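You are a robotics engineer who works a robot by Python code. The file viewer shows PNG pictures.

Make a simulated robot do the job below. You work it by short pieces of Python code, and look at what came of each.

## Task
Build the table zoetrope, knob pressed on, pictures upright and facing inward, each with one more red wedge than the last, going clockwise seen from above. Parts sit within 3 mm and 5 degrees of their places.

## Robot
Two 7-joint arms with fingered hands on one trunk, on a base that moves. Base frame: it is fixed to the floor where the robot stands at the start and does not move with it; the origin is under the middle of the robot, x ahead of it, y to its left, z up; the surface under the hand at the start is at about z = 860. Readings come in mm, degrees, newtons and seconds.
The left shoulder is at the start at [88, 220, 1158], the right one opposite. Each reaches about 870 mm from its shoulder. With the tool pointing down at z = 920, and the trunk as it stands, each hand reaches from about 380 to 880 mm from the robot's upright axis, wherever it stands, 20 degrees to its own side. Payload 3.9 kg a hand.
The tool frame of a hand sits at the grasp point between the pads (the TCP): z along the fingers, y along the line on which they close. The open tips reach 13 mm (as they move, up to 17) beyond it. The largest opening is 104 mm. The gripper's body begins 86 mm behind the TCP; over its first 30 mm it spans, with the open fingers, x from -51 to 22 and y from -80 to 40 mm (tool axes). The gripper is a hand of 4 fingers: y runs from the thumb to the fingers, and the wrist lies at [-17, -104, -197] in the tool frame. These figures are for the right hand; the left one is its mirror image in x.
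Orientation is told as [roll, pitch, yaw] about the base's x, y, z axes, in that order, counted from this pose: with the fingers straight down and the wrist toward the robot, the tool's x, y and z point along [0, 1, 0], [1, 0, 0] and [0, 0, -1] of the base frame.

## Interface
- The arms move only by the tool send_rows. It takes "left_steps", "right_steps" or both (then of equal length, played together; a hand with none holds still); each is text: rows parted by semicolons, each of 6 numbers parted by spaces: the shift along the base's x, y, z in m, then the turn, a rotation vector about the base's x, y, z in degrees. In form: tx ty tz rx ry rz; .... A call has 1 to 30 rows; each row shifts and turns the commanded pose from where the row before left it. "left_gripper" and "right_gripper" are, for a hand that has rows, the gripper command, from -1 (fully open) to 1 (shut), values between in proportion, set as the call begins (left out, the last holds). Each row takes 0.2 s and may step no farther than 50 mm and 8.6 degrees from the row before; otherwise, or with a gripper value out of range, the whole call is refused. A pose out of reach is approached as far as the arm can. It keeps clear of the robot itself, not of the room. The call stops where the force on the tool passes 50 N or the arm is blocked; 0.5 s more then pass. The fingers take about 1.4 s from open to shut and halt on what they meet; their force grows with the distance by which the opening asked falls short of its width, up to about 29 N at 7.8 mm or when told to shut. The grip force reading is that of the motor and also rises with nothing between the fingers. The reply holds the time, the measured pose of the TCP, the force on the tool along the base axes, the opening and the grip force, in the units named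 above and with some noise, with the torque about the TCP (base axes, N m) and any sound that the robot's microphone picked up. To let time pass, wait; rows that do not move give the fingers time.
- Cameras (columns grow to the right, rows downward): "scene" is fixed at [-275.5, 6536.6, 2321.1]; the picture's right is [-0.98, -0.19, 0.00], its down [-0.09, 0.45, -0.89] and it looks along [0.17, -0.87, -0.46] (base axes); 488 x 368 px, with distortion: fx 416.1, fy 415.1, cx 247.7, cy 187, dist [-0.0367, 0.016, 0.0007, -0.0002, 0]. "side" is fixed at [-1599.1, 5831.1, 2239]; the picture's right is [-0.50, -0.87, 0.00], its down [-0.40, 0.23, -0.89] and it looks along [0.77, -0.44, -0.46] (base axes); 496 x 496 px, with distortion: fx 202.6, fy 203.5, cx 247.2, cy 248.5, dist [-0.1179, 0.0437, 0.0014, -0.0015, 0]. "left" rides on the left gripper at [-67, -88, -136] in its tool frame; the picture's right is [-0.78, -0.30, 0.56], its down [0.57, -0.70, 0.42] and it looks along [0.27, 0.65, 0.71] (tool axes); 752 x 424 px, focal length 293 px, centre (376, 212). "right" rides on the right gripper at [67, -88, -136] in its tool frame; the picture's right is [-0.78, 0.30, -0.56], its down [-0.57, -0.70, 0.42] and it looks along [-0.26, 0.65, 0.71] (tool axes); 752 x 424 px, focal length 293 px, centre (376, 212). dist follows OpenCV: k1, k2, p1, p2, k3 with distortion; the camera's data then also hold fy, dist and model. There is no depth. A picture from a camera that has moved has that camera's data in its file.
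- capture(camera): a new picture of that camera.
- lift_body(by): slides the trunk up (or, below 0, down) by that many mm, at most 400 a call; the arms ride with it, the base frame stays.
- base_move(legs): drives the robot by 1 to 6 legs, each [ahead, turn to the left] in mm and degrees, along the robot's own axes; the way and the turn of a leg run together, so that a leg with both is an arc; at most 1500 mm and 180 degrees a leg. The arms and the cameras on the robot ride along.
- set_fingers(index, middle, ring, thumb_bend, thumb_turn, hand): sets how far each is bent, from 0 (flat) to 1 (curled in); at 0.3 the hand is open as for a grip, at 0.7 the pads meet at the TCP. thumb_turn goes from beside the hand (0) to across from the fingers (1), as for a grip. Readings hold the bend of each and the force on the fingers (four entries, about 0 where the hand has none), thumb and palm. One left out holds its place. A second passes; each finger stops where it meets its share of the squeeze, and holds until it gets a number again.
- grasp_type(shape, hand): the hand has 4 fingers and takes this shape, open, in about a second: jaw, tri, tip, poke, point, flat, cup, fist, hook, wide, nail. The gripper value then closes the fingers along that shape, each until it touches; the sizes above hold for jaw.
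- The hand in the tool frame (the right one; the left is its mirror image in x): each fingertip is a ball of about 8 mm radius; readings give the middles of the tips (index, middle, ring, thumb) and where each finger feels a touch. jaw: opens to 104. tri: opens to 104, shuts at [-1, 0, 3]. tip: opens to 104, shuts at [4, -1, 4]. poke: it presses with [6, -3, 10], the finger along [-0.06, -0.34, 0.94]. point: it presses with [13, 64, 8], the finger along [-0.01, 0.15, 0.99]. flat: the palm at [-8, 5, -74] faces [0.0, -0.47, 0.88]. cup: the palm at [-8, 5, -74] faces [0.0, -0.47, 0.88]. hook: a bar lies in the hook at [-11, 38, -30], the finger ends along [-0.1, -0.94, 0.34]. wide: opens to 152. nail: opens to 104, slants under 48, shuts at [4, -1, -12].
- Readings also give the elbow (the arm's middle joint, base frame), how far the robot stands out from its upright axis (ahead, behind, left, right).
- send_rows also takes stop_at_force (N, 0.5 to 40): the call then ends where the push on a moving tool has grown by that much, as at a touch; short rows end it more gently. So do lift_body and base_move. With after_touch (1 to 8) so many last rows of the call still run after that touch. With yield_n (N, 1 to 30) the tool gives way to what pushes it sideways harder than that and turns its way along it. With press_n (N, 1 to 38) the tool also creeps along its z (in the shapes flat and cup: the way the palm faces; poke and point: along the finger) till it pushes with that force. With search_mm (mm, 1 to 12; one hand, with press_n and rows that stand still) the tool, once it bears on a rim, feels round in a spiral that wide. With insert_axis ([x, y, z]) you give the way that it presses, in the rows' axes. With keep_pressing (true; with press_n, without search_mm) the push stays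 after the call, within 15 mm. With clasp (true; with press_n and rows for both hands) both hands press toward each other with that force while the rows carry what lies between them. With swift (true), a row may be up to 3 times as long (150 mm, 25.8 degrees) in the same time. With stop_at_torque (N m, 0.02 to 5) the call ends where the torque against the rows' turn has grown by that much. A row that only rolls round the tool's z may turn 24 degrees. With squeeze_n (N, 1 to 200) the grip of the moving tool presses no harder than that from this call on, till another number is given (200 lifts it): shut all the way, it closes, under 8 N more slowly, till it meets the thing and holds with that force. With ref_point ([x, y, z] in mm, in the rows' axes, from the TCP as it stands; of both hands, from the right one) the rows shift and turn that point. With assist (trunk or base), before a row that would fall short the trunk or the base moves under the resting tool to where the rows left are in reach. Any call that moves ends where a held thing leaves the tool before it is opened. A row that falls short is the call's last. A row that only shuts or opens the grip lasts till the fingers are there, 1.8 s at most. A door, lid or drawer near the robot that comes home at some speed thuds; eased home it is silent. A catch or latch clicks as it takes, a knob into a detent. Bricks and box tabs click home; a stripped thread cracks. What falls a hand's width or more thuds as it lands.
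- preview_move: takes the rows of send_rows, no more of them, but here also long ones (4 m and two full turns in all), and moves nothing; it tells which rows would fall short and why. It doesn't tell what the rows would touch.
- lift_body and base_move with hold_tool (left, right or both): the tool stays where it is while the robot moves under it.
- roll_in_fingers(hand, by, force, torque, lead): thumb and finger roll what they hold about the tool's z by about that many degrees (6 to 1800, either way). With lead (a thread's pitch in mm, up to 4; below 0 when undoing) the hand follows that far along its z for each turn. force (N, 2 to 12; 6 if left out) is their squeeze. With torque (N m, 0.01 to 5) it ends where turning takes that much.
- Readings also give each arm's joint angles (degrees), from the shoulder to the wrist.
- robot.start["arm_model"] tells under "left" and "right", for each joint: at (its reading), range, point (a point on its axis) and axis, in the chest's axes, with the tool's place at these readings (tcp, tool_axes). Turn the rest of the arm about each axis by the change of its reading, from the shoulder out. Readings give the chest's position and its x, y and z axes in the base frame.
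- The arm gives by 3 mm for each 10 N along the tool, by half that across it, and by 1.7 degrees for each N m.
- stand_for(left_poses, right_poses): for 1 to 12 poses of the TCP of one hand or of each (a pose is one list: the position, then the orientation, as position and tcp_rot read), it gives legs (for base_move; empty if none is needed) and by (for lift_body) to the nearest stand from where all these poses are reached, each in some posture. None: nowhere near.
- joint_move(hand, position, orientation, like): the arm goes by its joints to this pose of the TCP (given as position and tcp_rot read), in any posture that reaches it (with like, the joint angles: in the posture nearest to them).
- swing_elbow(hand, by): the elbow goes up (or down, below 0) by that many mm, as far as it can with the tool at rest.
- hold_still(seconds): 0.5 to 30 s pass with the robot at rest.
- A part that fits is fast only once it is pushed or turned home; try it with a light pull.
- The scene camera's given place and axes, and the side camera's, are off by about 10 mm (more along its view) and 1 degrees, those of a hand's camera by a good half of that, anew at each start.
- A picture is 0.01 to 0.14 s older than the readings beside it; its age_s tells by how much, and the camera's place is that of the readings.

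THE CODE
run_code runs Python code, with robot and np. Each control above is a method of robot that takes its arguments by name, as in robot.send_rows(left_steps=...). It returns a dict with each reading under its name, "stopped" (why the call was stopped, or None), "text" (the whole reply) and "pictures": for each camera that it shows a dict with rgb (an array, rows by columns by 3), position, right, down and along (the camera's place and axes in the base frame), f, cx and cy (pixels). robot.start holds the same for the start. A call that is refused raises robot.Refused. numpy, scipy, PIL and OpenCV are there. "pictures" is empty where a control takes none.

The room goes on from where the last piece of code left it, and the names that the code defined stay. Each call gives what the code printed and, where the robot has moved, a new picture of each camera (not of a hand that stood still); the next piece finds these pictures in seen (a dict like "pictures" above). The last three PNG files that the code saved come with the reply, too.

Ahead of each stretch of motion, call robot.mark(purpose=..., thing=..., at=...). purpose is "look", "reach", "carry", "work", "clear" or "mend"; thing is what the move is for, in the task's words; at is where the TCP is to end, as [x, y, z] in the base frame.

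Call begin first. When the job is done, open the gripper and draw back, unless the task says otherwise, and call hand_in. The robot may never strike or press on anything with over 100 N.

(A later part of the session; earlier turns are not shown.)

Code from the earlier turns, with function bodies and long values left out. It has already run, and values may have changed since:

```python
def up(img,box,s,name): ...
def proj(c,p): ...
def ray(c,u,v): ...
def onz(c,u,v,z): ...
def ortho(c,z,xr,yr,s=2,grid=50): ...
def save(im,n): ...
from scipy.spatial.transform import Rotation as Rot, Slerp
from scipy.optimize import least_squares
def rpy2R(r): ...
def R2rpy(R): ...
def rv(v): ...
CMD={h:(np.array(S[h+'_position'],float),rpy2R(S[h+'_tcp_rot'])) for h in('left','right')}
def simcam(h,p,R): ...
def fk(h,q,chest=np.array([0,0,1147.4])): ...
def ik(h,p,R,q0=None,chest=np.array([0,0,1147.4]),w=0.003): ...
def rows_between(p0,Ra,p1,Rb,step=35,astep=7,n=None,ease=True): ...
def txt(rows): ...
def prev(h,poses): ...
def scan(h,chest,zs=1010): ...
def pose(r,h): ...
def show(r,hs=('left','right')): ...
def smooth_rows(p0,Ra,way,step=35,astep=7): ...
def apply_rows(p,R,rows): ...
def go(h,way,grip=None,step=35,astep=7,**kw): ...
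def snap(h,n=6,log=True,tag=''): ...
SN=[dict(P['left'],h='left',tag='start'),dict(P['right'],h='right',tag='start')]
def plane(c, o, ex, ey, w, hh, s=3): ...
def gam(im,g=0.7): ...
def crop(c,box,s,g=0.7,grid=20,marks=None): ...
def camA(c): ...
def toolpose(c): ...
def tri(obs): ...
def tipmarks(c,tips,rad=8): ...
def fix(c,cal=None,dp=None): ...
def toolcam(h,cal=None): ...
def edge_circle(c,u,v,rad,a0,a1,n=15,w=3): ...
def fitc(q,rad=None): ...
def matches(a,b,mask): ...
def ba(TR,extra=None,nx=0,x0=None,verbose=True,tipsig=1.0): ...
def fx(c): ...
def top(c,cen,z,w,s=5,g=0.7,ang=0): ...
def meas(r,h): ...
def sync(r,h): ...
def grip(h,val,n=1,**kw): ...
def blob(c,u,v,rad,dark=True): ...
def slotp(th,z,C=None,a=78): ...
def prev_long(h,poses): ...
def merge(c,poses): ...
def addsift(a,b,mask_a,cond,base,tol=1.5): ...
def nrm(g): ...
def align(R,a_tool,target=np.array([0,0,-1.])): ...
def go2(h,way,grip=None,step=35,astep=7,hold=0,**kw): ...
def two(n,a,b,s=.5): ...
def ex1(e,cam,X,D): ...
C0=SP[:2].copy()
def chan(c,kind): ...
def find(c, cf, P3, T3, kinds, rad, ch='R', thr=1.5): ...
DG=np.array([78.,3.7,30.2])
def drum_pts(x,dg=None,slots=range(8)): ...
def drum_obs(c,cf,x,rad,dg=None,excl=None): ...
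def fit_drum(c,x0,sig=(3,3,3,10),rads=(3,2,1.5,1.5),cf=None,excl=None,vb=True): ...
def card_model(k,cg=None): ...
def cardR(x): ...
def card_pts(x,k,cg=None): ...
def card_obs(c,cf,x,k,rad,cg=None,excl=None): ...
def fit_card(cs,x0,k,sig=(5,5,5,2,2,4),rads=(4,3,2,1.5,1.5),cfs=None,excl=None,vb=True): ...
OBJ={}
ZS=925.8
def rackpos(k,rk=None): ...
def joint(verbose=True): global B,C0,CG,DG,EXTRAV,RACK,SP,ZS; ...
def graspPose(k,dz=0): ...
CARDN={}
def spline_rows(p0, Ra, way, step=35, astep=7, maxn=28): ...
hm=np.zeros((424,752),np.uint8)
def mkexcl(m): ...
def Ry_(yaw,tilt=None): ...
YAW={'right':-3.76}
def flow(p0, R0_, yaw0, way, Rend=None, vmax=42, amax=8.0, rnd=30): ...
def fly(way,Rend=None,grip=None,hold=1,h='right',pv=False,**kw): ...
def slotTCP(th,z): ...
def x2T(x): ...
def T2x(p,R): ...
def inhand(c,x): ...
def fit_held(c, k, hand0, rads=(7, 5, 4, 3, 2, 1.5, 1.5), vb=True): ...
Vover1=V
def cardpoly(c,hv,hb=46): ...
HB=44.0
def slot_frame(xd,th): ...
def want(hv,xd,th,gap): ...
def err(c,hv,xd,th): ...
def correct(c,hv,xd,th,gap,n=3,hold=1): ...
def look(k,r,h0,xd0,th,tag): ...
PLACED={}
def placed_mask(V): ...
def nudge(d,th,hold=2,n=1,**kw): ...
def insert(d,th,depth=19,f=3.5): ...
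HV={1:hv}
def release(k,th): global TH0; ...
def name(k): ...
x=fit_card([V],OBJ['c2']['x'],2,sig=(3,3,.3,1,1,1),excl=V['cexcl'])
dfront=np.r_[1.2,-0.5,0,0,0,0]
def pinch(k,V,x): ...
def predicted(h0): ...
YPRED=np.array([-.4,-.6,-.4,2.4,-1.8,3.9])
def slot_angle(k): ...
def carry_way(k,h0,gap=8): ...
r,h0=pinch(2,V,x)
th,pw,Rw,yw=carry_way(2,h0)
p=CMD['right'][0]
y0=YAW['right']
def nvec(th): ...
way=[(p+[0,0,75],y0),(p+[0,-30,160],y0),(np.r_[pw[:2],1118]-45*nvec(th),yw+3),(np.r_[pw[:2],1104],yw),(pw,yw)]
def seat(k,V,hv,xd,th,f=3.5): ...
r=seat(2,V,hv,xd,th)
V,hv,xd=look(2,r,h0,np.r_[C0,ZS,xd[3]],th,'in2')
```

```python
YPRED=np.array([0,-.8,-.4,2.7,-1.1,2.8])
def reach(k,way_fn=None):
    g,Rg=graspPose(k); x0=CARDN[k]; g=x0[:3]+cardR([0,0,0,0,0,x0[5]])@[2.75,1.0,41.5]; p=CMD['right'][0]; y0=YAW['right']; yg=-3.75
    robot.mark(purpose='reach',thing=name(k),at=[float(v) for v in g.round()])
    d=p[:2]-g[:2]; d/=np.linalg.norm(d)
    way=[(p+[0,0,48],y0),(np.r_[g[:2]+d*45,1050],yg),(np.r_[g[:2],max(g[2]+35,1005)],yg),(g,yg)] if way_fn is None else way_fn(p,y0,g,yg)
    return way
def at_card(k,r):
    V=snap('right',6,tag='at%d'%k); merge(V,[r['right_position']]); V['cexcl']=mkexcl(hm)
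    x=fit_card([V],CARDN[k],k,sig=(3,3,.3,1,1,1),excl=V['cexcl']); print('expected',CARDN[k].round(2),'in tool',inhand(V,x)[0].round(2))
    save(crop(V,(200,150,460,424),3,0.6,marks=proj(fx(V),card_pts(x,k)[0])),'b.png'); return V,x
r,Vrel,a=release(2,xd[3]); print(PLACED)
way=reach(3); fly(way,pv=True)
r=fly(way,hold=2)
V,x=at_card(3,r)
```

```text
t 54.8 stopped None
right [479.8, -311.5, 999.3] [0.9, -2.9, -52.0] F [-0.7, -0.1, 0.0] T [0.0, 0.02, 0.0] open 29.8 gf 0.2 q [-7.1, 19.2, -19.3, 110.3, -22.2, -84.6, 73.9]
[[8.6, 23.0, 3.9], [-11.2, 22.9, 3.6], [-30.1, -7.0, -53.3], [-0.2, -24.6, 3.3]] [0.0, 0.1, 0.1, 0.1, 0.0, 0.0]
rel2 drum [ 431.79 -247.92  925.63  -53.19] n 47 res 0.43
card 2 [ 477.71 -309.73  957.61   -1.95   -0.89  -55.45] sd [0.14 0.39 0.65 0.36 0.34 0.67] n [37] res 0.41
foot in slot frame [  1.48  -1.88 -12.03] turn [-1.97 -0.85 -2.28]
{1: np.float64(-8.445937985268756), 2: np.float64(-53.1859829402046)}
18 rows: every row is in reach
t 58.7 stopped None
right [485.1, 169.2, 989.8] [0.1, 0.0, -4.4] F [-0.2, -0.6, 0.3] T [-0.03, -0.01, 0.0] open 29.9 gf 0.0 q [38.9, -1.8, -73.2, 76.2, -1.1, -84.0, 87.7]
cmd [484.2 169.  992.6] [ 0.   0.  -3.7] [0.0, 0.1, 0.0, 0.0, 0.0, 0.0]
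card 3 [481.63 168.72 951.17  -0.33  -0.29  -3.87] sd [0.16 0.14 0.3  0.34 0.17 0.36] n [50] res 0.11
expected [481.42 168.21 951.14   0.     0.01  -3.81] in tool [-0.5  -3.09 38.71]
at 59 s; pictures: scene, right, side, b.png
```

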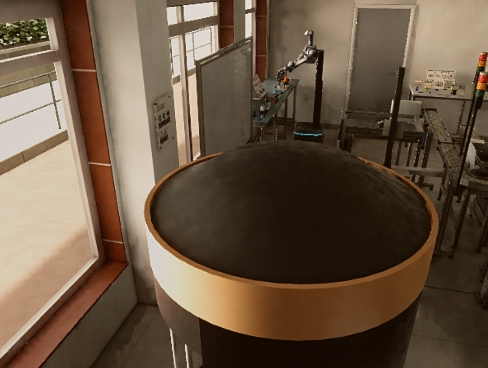

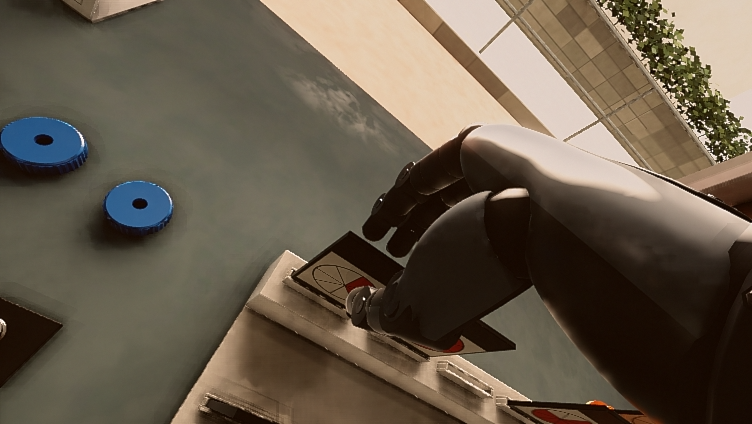

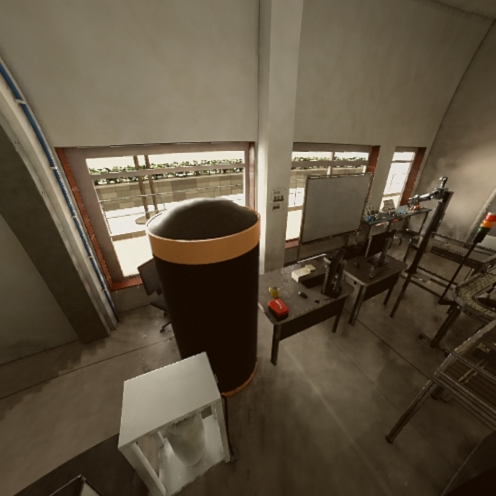

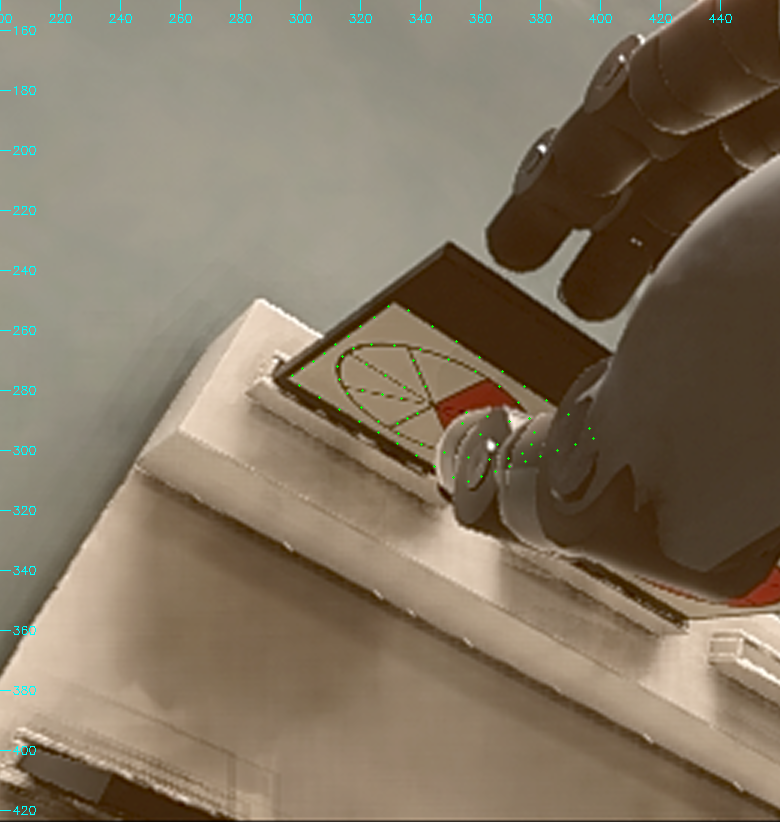

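```python
def check_card(V,k,xd,th,excl=None,vb=True):
    o,Rs,a=slot_frame(xd,th); best=None
    for tilt in(-5,-2.5,0,2.5,5):
        Rc=Rs@rv([0,tilt,0]); x0=T2x(o+Rs@[0,0,-12]+Rc@[-2,0,HB],Rc); x0[5]=a
        x=fit_card([V],x0,k,sig=(1.5,1.5,.5,3,3,3),rads=(3,2,1.5,1.5),excl=excl,vb=False)
        q,n,ok=card_obs(V,fx(V),x,k,1.5,None,excl); e=np.abs(((proj(fx(V),card_pts(x,k)[0])-q)*n).sum(1)[ok]); sc=(e<.35).sum()
        if best is None or sc>best[0]: best=(sc,x,ok.sum(),e.mean() if len(e) else 9)
    x=best[1]
    print('card',k,'foot',(Rs.T@(x[:3]+cardR(x)@[2,0,-HB]-o)).round(1),'middle',(Rs.T@(x[:3]+cardR(x)@[2,0,3.5]-o)-[0,0,35.5]).round(1),'turn',np.degrees(Rot.from_matrix(Rs.T@cardR(x)).as_rotvec()).round(1),'inl',best[0],'/',best[2],round(best[3],2))
    return x
xd_=fit_drum(Vrel,[*C0,ZS,PLACED[2]],sig=(1.5,1.5,.2,5),excl=Vrel['dexcl'])
x2=check_card(Vrel,2,xd_,PLACED[2],Vrel['cexcl']); x1=check_card(Vrel,1,xd_,PLACED[1],Vrel['cexcl'])
save(crop(Vrel,(170,200,420,400),4.5,0.6,marks=np.vstack([proj(fx(Vrel),card_pts(x2,2)[0]),proj(fx(Vrel),card_pts(x1,1)[0])])),'a.png')
r,h0=pinch(3,V,x)
PLACED[1]=PLACED[2]+45
th,pw,Rw,yw=carry_way(3,h0); p=CMD['right'][0]; y0=YAW['right']; print(th,pw,yw)
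way=[(p+[0,0,60],y0),(p+[-3,-30,122],y0),(np.r_[pw[:2],1118]-45*nvec(th),yw+3),(np.r_[pw[:2],1104],yw),(pw,yw)]
fly(way,Rend=Rw,pv=True)
```

```text
rel2 drum [ 431.79 -247.92  925.63  -53.19] n 47 res 0.43
card 2 foot [ -0.5  -1.2 -11.6] middle [ 3.  -0.7  0.3] turn [-0.6  4.3 -0.2] inl 50 / 52 0.13
card 1 foot [ -0.9   0.  -11.7] middle [-0.  -0.5  0.3] turn [0.6 1.  0.2] inl 73 / 78 0.12
shift [0.2 0.5 0. ]
t 61.9 stopped None
right [484.9, 170.9, 990.3] [0.1, 0.0, -4.4] F [-0.3, -0.2, 0.4] T [0.01, -0.01, -0.04] open 0.7 gf 15.7 q [38.9, -1.9, -73.3, 76.0, -1.2, -83.9, 87.8]
[9.2, 6.0, 0.0, 0.0, 14.8, 0.0] [[7.2, 0.5, 4.1], [-10.8, -0.5, 3.3], None, [0.0, -4.3, 1.4]]
in tool [-1.48 -3.12 39.78]
-98.18598294020461 [ 421.18529136 -328.16071077 1017.1586703 ] -95.84556699855904
21 rows: every row is in reach
at 62 s; pictures: scene, right, side, a.png
```

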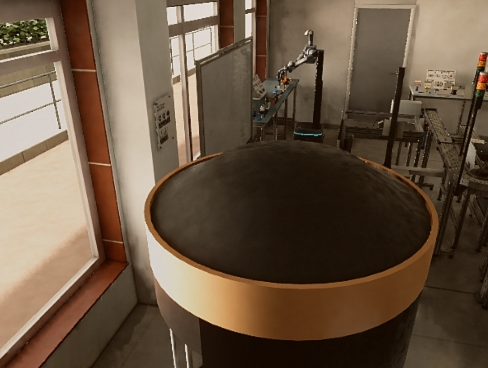

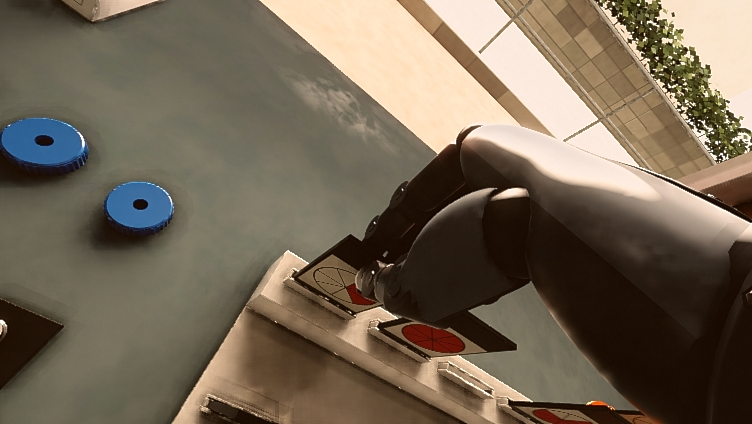

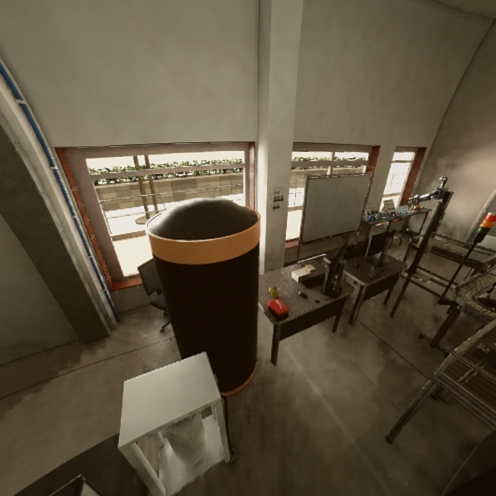

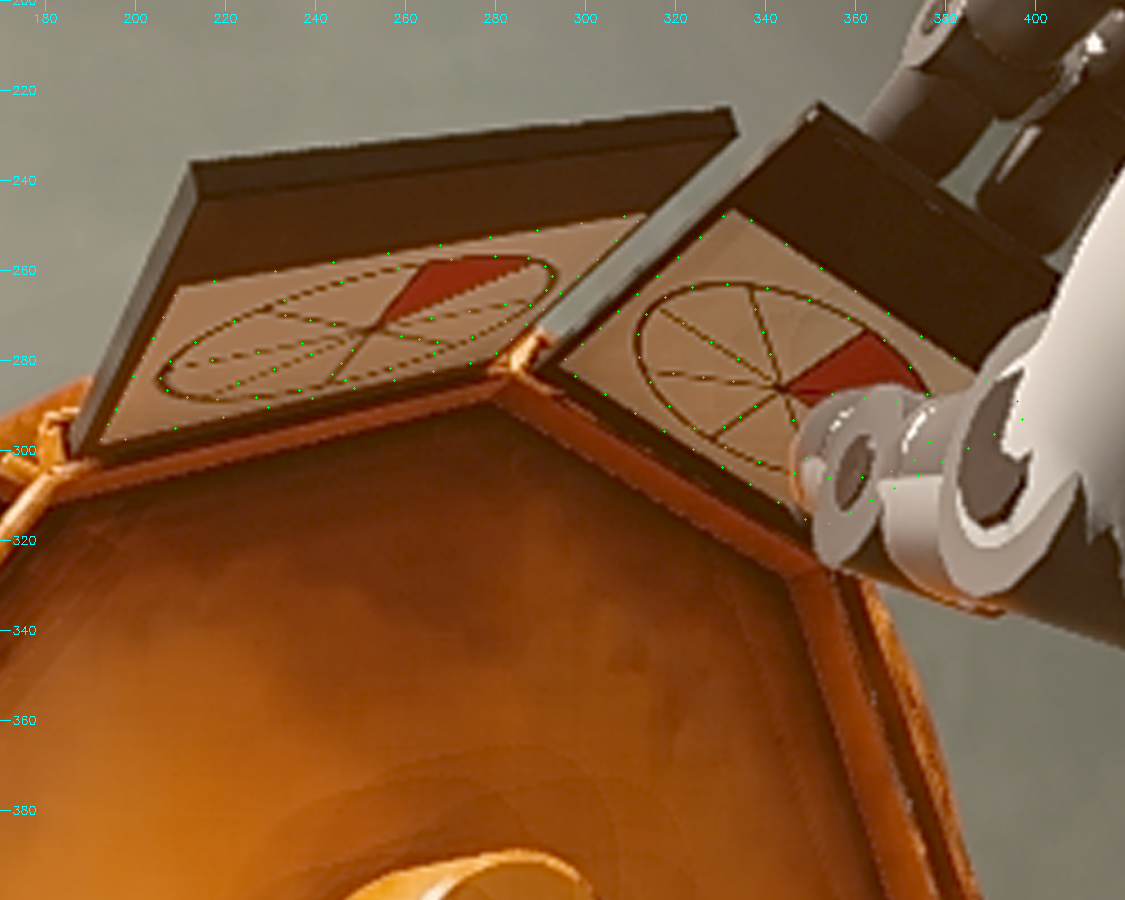

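```python
robot.mark(purpose='carry',thing=name(3),at=[float(v) for v in (pw-[0,0,20]).round()])
r=fly(way,Rend=Rw,hold=4)
V,hv,xd=look(3,r,h0,np.r_[C0,ZS,th],th,'near3')
print('cmd',CMD['right'][0].round(2),R2rpy(CMD['right'][1]).round(2),'meas',toolpose(V)[0].round(2),R2rpy(toolpose(V)[1]).round(2))
ex_=mkexcl(cardpoly(V,hv))
for k in(1,2): check_card(V,k,xd,PLACED[k],ex_)
```

```text
t 68.0 stopped None
right [420.1, -329.2, 1015.4] [1.6, -2.5, -96.3] F [0.6, -1.5, 0.1] T [0.02, 0.05, 0.0] open 1.5 gf 16.1 q [61.1, 72.4, -100.4, 124.6, 53.1, -95.0, 172.8]
cmd [ 421.2 -328.2 1017.2] [  1.4  -2.5 -95.8] [8.8, 5.2, 0.0, 0.0, 14.1, 0.0]
held 3 change [ 0.55 -0.71 -0.44  3.36  0.53  0.12] inliers 61 / 62 res 0.13 centre in tool [-0.6  -5.95 39.14]
near3 drum [ 431.31 -247.35  925.74  -97.66] n 34 res 0.55
slot -97.66: foot out 0.39, left 1.41, up 5.90; turn about (out,left,up) [1.73 0.7  1.93]
cmd [ 421.19 -328.16 1017.16] [  1.38  -2.52 -95.85] meas [ 420.15 -327.95 1014.96] [  1.55  -2.46 -96.11]
card 1 foot [ -0.6  -0.5 -12.1] middle [ 0.4 -0.9 -0.1] turn [ 0.5  1.2 -0.4] inl 67 / 74 0.17
card 2 foot [ -0.8  -1.  -11.8] middle [ 2.9 -0.7  0.1] turn [-0.4  4.5 -0.4] inl 74 / 76 0.12
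at 68 s; pictures: scene, right, side, a.png
```

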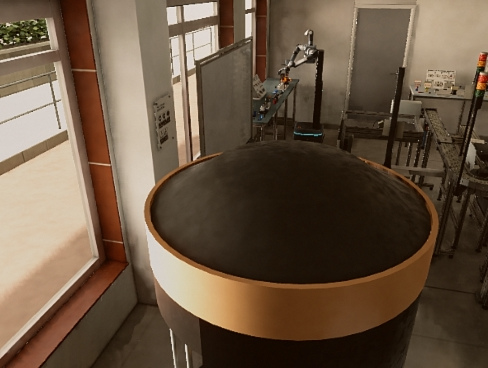

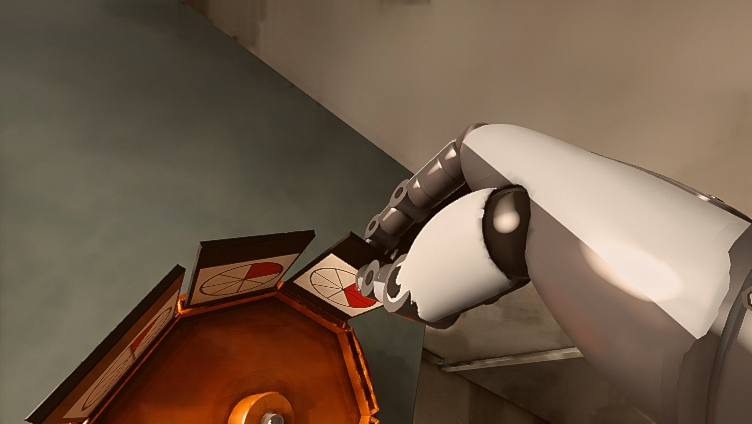

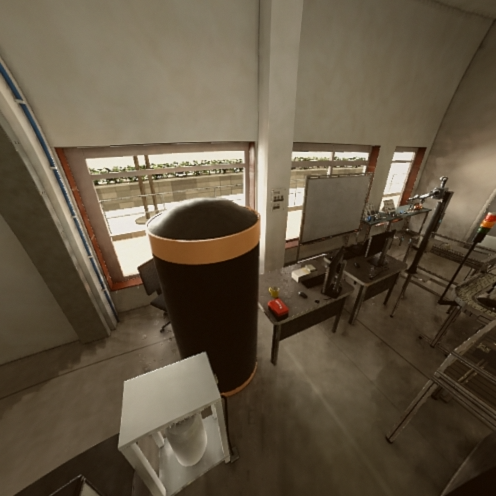

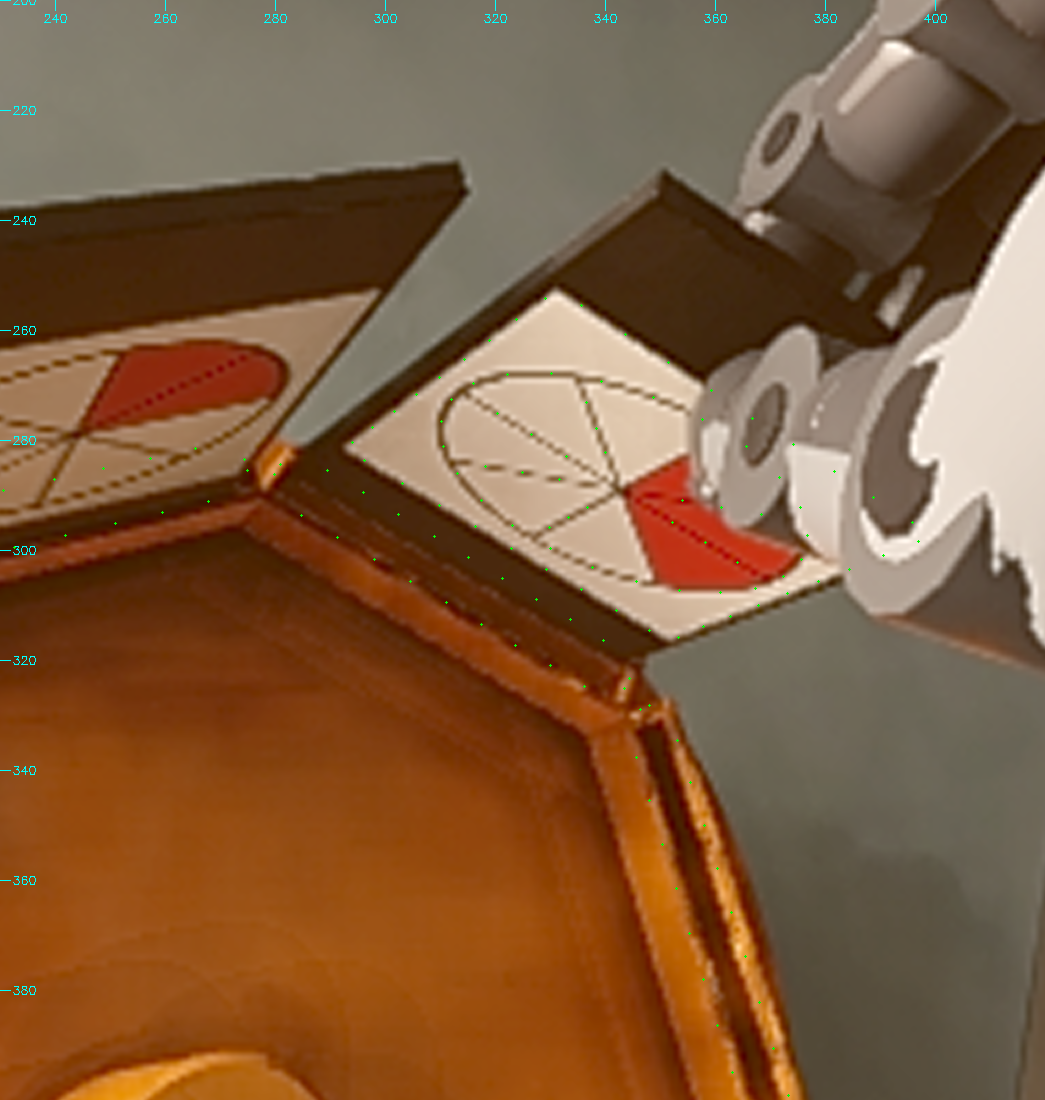

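```python
r=robot.hold_still(seconds=0.6); show(r,('right',))
V,hv,xd=look(3,r,h0,np.r_[C0,ZS,th],th,'near3b')
print('cmd',CMD['right'][0].round(2),R2rpy(CMD['right'][1]).round(2),'meas',toolpose(V)[0].round(2),R2rpy(toolpose(V)[1]).round(2))
def circ(cen,rad,z,n=60): a=np.linspace(0,2*np.pi,n,endpoint=False); return np.c_[cen[0]+rad*np.cos(a),cen[1]+rad*np.sin(a),np.full(n,z)]
def overlay(V,xd,box=(200,230,400,424),s=6):
    cf=fx(V); return crop(V,box,s,0.55,20,marks=np.vstack([proj(cf,drum_pts(xd)[0]),proj(cf,circ(xd,13.7,951.3)),proj(cf,circ(xd,3.9,963,20))]))
save(overlay(V,xd),'a.png')
xd1=fit_drum(Vover1,[*C0,ZS,-8.2],sig=(1.5,1.5,.2,5),excl=Vover1['dexcl']); save(overlay(Vover1,xd1),'b.png')
```

```text
t 68.6 stopped None
right [420.2, -329.2, 1015.5] [1.6, -2.5, -96.3] F [0.4, -0.5, -1.1] T [0.0, 0.01, -0.04] open 1.5 gf 16.0 q [61.1, 72.5, -100.4, 124.6, 53.1, -95.0, 172.8]
held 3 change [ 0.54 -0.71 -0.45  3.36  0.54  0.12] inliers 61 / 62 res 0.13 centre in tool [-0.59 -5.95 39.13]
near3b drum [ 430.98 -247.58  925.7   -98.15] n 30 res 0.62
slot -98.15: foot out 0.11, left 2.49, up 5.96; turn about (out,left,up) [1.73 0.7  2.43]
cmd [ 421.19 -328.16 1017.16] [  1.38  -2.52 -95.85] meas [ 420.24 -327.96 1015.01] [  1.54  -2.46 -96.12]
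over1 drum [ 431.37 -248.67  926.15   -8.17] n 77 res 0.43
at 69 s; pictures: scene, side, a.png, b.png
```

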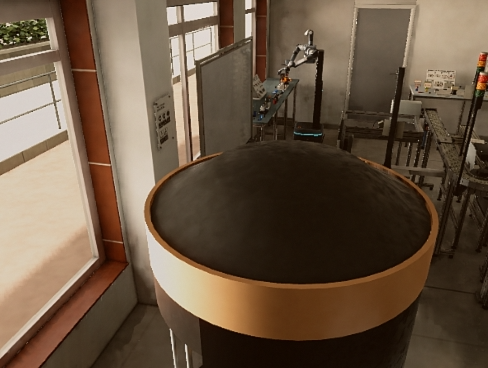

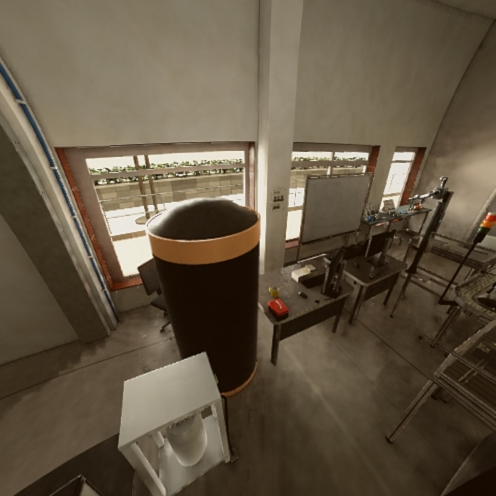

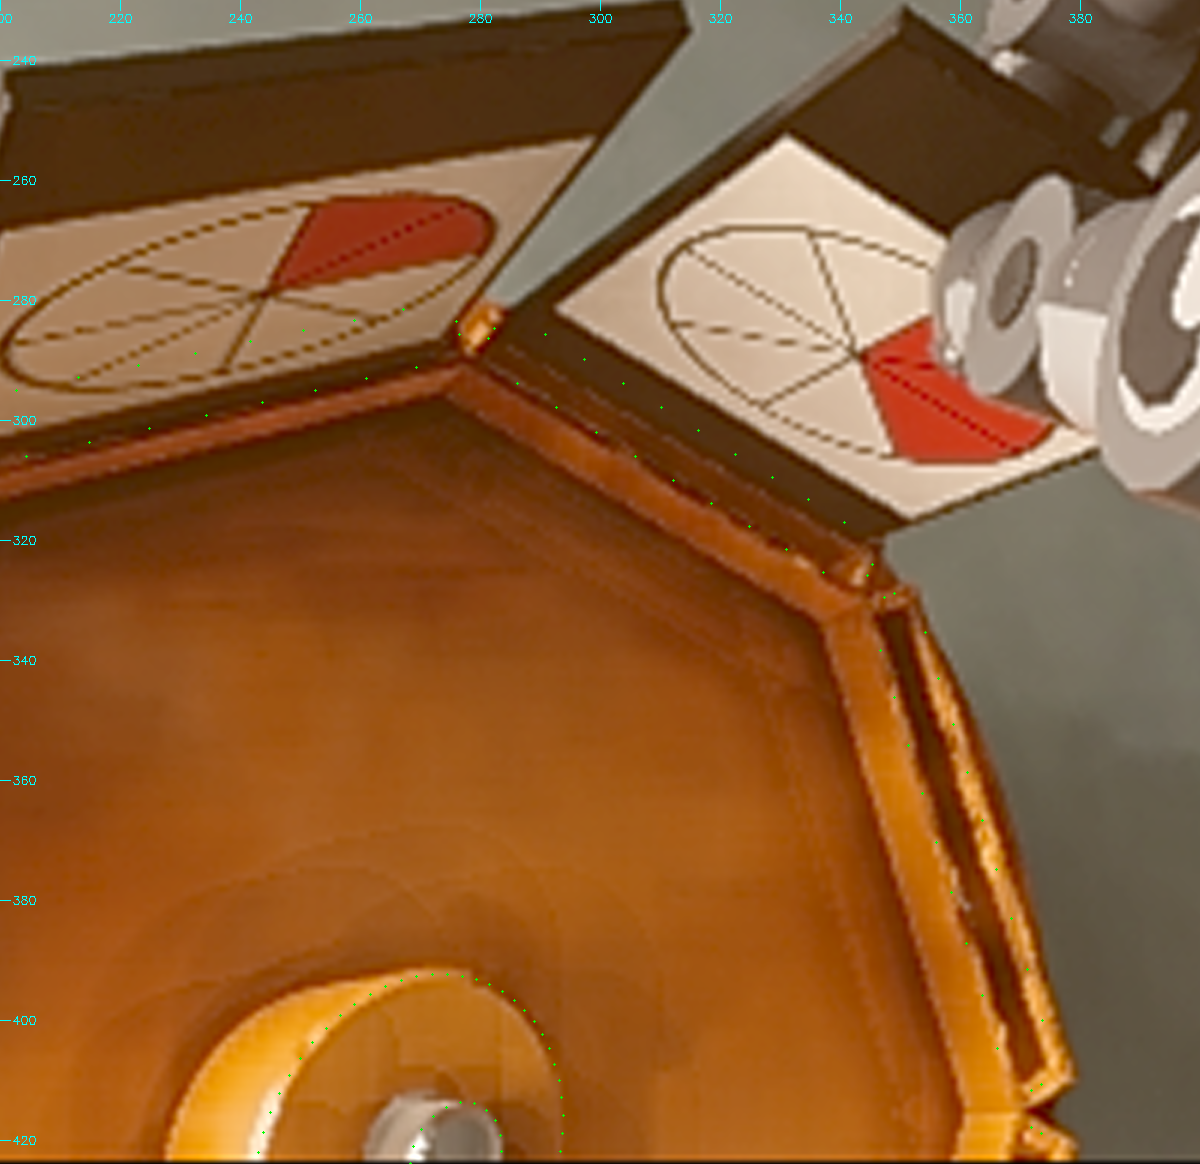

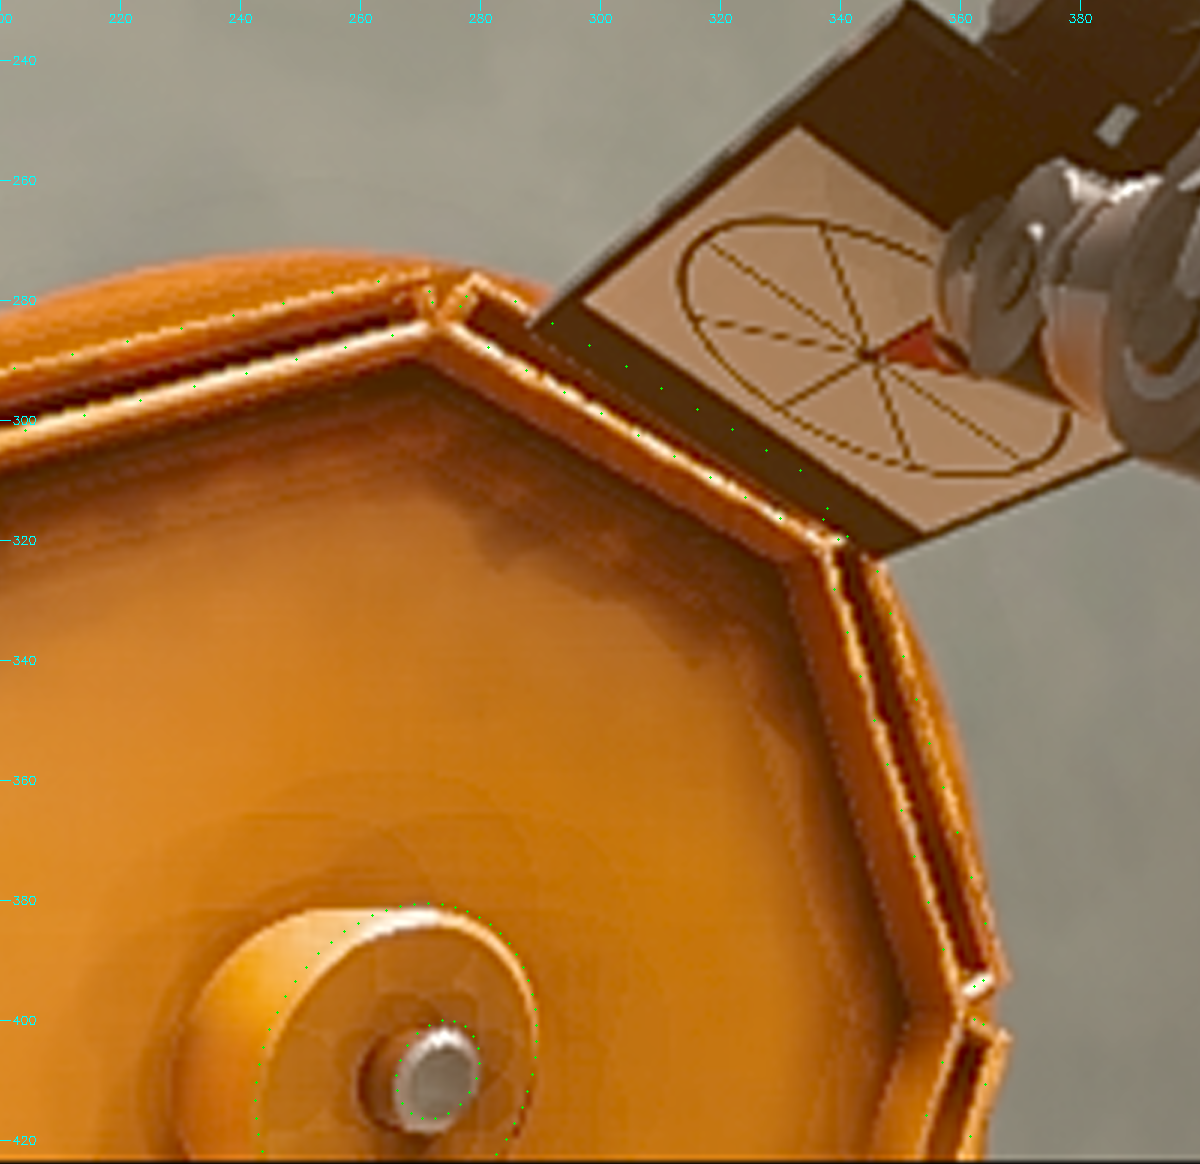

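```python
xd=np.array([431.31,-247.35,925.7,-97.7]); err(V,hv,xd,th)
p,R=toolpose(V); pw,Rw,a=want(hv,xd,th,3.5)
rows=rows_between(p,R,pw,Rw,n=3)+[np.zeros(6)]*2
print(robot.preview_move(right_steps=txt(rows+[np.array([0,0,-.016,0,0,0])]))['text'])
r=robot.send_rows(right_steps=txt(rows)); CMD['right']=apply_rows(*CMD['right'],rows); show(r,('right',))
V,hv,xd=look(3,r,h0,xd,th,'near3c')
print('cmd',CMD['right'][0].round(2),R2rpy(CMD['right'][1]).round(2),'meas',toolpose(V)[0].round(2),R2rpy(toolpose(V)[1]).round(2))
save(overlay(V,xd),'a.png')
```

```text
slot -97.70: foot out 0.40, left 1.57, up 5.96; turn about (out,left,up) [1.74 0.69 1.97]
every row is in reach
right fingertips at the last pose, as now bent (base frame): [[429.0, -333.0, 995.0], [411.0, -332.0, 995.0], [394.0, -315.0, 1062.0], [424.0, -318.0, 995.0]]
t 69.7 stopped None
right [422.3, -325.2, 1014.1] [-0.1, -3.0, -97.9] F [-1.5, 0.4, -0.6] T [0.0, -0.03, -0.01] open 1.5 gf 15.8 q [61.4, 70.7, -99.4, 122.6, 56.5, -96.4, 172.6]
held 3 change [ 0.56 -0.72 -0.47  3.37  0.55  0.12] inliers 61 / 62 res 0.14 centre in tool [-0.57 -5.97 39.11]
near3c drum [ 431.14 -245.91  925.71  -96.8 ] n 53 res 0.45
slot -96.80: foot out -0.53, left 0.34, up 5.09; turn about (out,left,up) [-0.01  0.23 -0.73]
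cmd [ 422.25 -326.86 1014.74] [ -0.37  -3.19 -97.73] meas [ 422.71 -325.23 1014.16] [ -0.23  -2.92 -97.83]
at 70 s; pictures: scene, side, a.png
```

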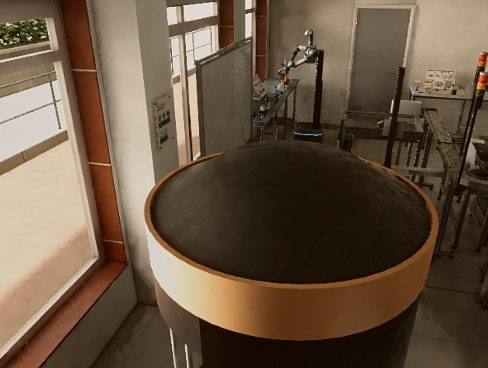

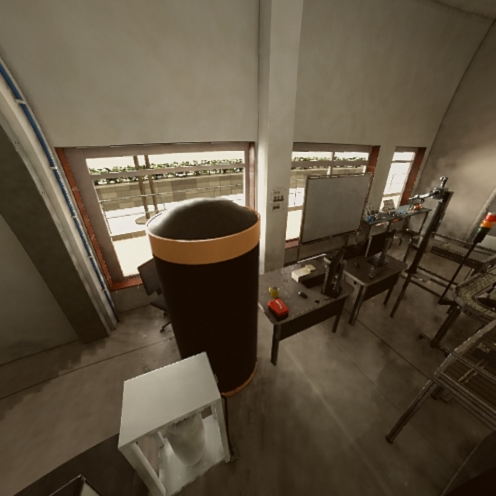

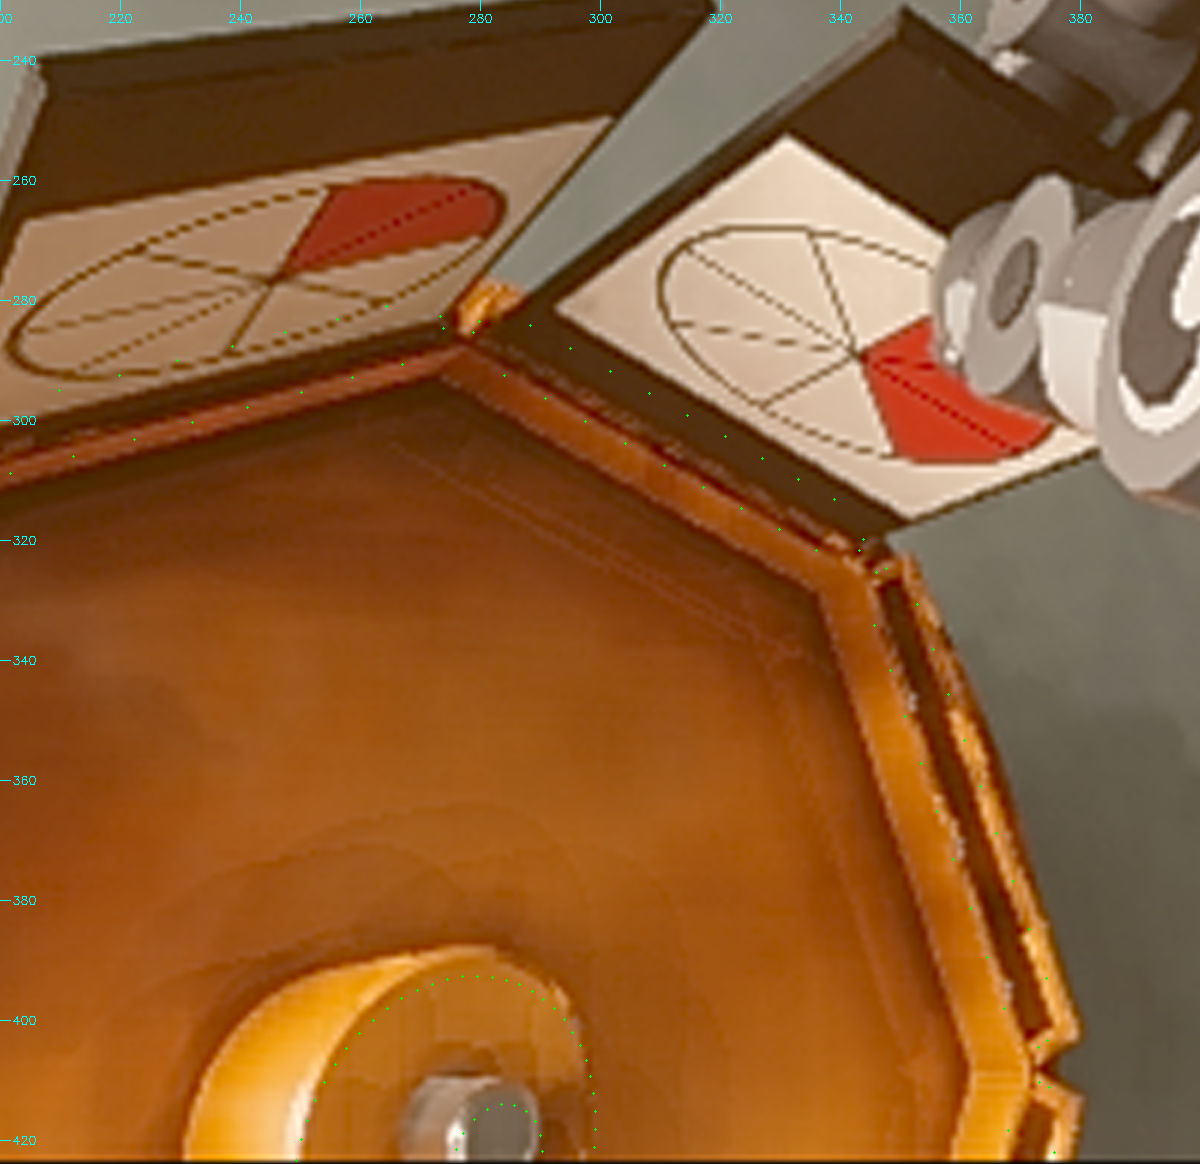

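```python
D2=np.array([-3.0,13.4,25.3,30.0])  # inner wall's step, hub radius, hub top over the slots, end walls
def drum2_pts(x,d2=None):
    d2=D2 if d2 is None else d2; Pp=[];T=[];Sd=[];K=[];G=[]
    for k in range(8):
        a=np.radians(x[3]+45*k); n=np.array([np.cos(a),np.sin(a),0]); w=np.array([-n[1],n[0],0]); o=x[:3]+DG[0]*n
        for t in np.linspace(-24,24,9): Pp.append(o+d2[0]*n+t*w);T.append(w);Sd.append(n);K.append(-2);G.append(0)
        for s_ in(-1,1):
            for t in(-.8,.8): Pp.append(o+s_*d2[3]*w+t*n);T.append(n);Sd.append(w);K.append(1);G.append(1)
    for a in np.linspace(0,2*np.pi,48,endpoint=False):
        n=np.array([np.cos(a),np.sin(a),0]); Pp.append(x[:3]+d2[1]*n+[0,0,d2[2]]);T.append(np.array([-n[1],n[0],0]));Sd.append(n);K.append(0);G.append(2)
    return np.array(Pp),(np.array(T),np.array(Sd)),np.array(K),np.array(G)
def drum2_obs(c,cf,x,rad,excl):
    Pp,T,K,G=drum2_pts(x); q,n,ok=find(c,cf,Pp,T,K,rad,'R',2.0)
    # only edges that face away from the camera, and not behind the hand or a card
    away=((Pp-cf['position'])[:,:2]*T[1][:,:2]).sum(1)>5
    ok&=np.where(G==1,True,away)
    inward=Pp-np.where((G==0)[:,None],T[1]*2.5,0)
    ok&=~excl(proj(cf,inward)); return q,n,ok
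def fit_drum2(c,x0,sig=(1.0,1.0,.2,3),vb=True,excl=None):
    cf=fx(c); excl=c['dexcl'] if excl is None else excl; x0=np.array(x0,float); best=None
    for d in([0,0,0,0],[1.5,0,0,0],[-1.5,0,0,0],[0,1.5,0,0],[0,-1.5,0,0],[0,0,0,1.2],[0,0,0,-1.2]):
        x=x0+d
        for rad in(3,2,1.5):
            q,n,ok=drum2_obs(c,cf,x,rad,excl)
            s=least_squares(lambda y:np.r_[((proj(cf,drum2_pts(y)[0])-q)*n).sum(1)[ok]/.8,(y-x0)/sig],x,loss='soft_l1',f_scale=.6); x=s.x
        e=np.abs(s.fun[:-4])*.8; sc=np.exp(-(e/.6)**2).sum()
        if best is None or sc>best[0]: best=(sc,x,np.bincount(drum2_pts(x)[3][ok],minlength=3),e.mean())
    if vb: print(c['tag'],'drum2',best[1].round(2),'n',best[2],'res',best[3].round(2),'score',round(best[0]))
    return best[1]
good=[v for v in SN if v['tag'] in('over1','near1','near1b','in1','near2','in2','afterdisc')]
ob=[]
for v in good:
    v.setdefault('dexcl',mkexcl(hm)); a0=-53.3 if '2' in v['tag'] else -8.15
    xv=fit_drum(v,[*C0,ZS,a0],sig=(1.5,1.5,.2,5),excl=v['dexcl'],vb=False); ob.append((v,xv))
for it in range(2):
    oo=[(fx(v),xv,drum2_obs(v,fx(v),xv,2,v['dexcl'])) for v,xv in ob]
    s=least_squares(lambda d:np.concatenate([((proj(cf,drum2_pts(xv,d)[0])-q)*n).sum(1)[ok] for cf,xv,(q,n,ok) in oo]+[(d-[-3,13.5,25.5,30])/[1,.3,1,1]]),D2,loss='soft_l1',f_scale=.5); D2=s.x
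print(D2.round(2))
for v,xv in ob: print(xv.round(2)); fit_drum2(v,[*C0,ZS,xv[3]])
for v in SN:
    if v['tag'] in('near3','near3b','near3c'): xd=fit_drum2(v,[*C0,ZS,-98]); err(v,hv,xd,th)
def overlay(V,xd,box=(200,230,400,424),s=6): return crop(V,box,s,0.55,20,marks=proj(fx(V),drum2_pts(xd)[0]))
save(overlay(V,xd),'a.png')
```

```text
[-2.63 13.49 27.01 29.87]
[ 431.48 -248.88  925.73   -8.12]
afterdisc drum2 [ 431.37 -249.09  925.79   -8.19] n [31 22 15] res 0.29 score 53
[ 431.37 -248.67  926.15   -8.17]
over1 drum2 [ 430.92 -248.46  926.88   -8.08] n [38 10 14] res 0.25 score 51
[ 431.75 -249.64  925.88   -8.15]
near1 drum2 [ 431.38 -249.49  925.85   -8.07] n [34 12 12] res 0.3 score 44
[ 430.84 -249.54  925.9    -8.12]
near1b drum2 [ 430.22 -249.23  926.68   -7.97] n [36 11 13] res 0.25 score 50
[ 430.22 -248.78  925.88   -8.04]
in1 drum2 [ 430.52 -248.88  925.7    -8.22] n [27 14 13] res 0.43 score 32
[ 432.05 -248.7   925.73  -53.33]
near2 drum2 [ 431.65 -248.57  925.98  -52.99] n [27 12 11] res 0.29 score 39
[ 431.77 -247.94  925.65  -53.21]
in2 drum2 [ 431.74 -248.36  925.67  -53.1 ] n [18 12 11] res 0.37 score 28
near3 drum2 [ 429.66 -245.78  925.63  -96.97] n [34 11  7] res 0.51 score 29
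slot -96.97: foot out 1.73, left 2.34, up 5.93; turn about (out,left,up) [1.75 0.7  1.25]
near3b drum2 [ 429.73 -245.65  925.68  -97.18] n [34 10  6] res 0.4 score 33
slot -97.18: foot out 1.87, left 2.66, up 5.99; turn about (out,left,up) [1.75 0.7  1.45]
near3c drum2 [ 430.79 -246.11  925.6   -96.89] n [36  6  4] res 0.49 score 27
slot -96.89: foot out -0.77, left 0.78, up 5.09; turn about (out,left,up) [-0.01  0.23 -0.64]
at 70 s; pictures: a.png
```

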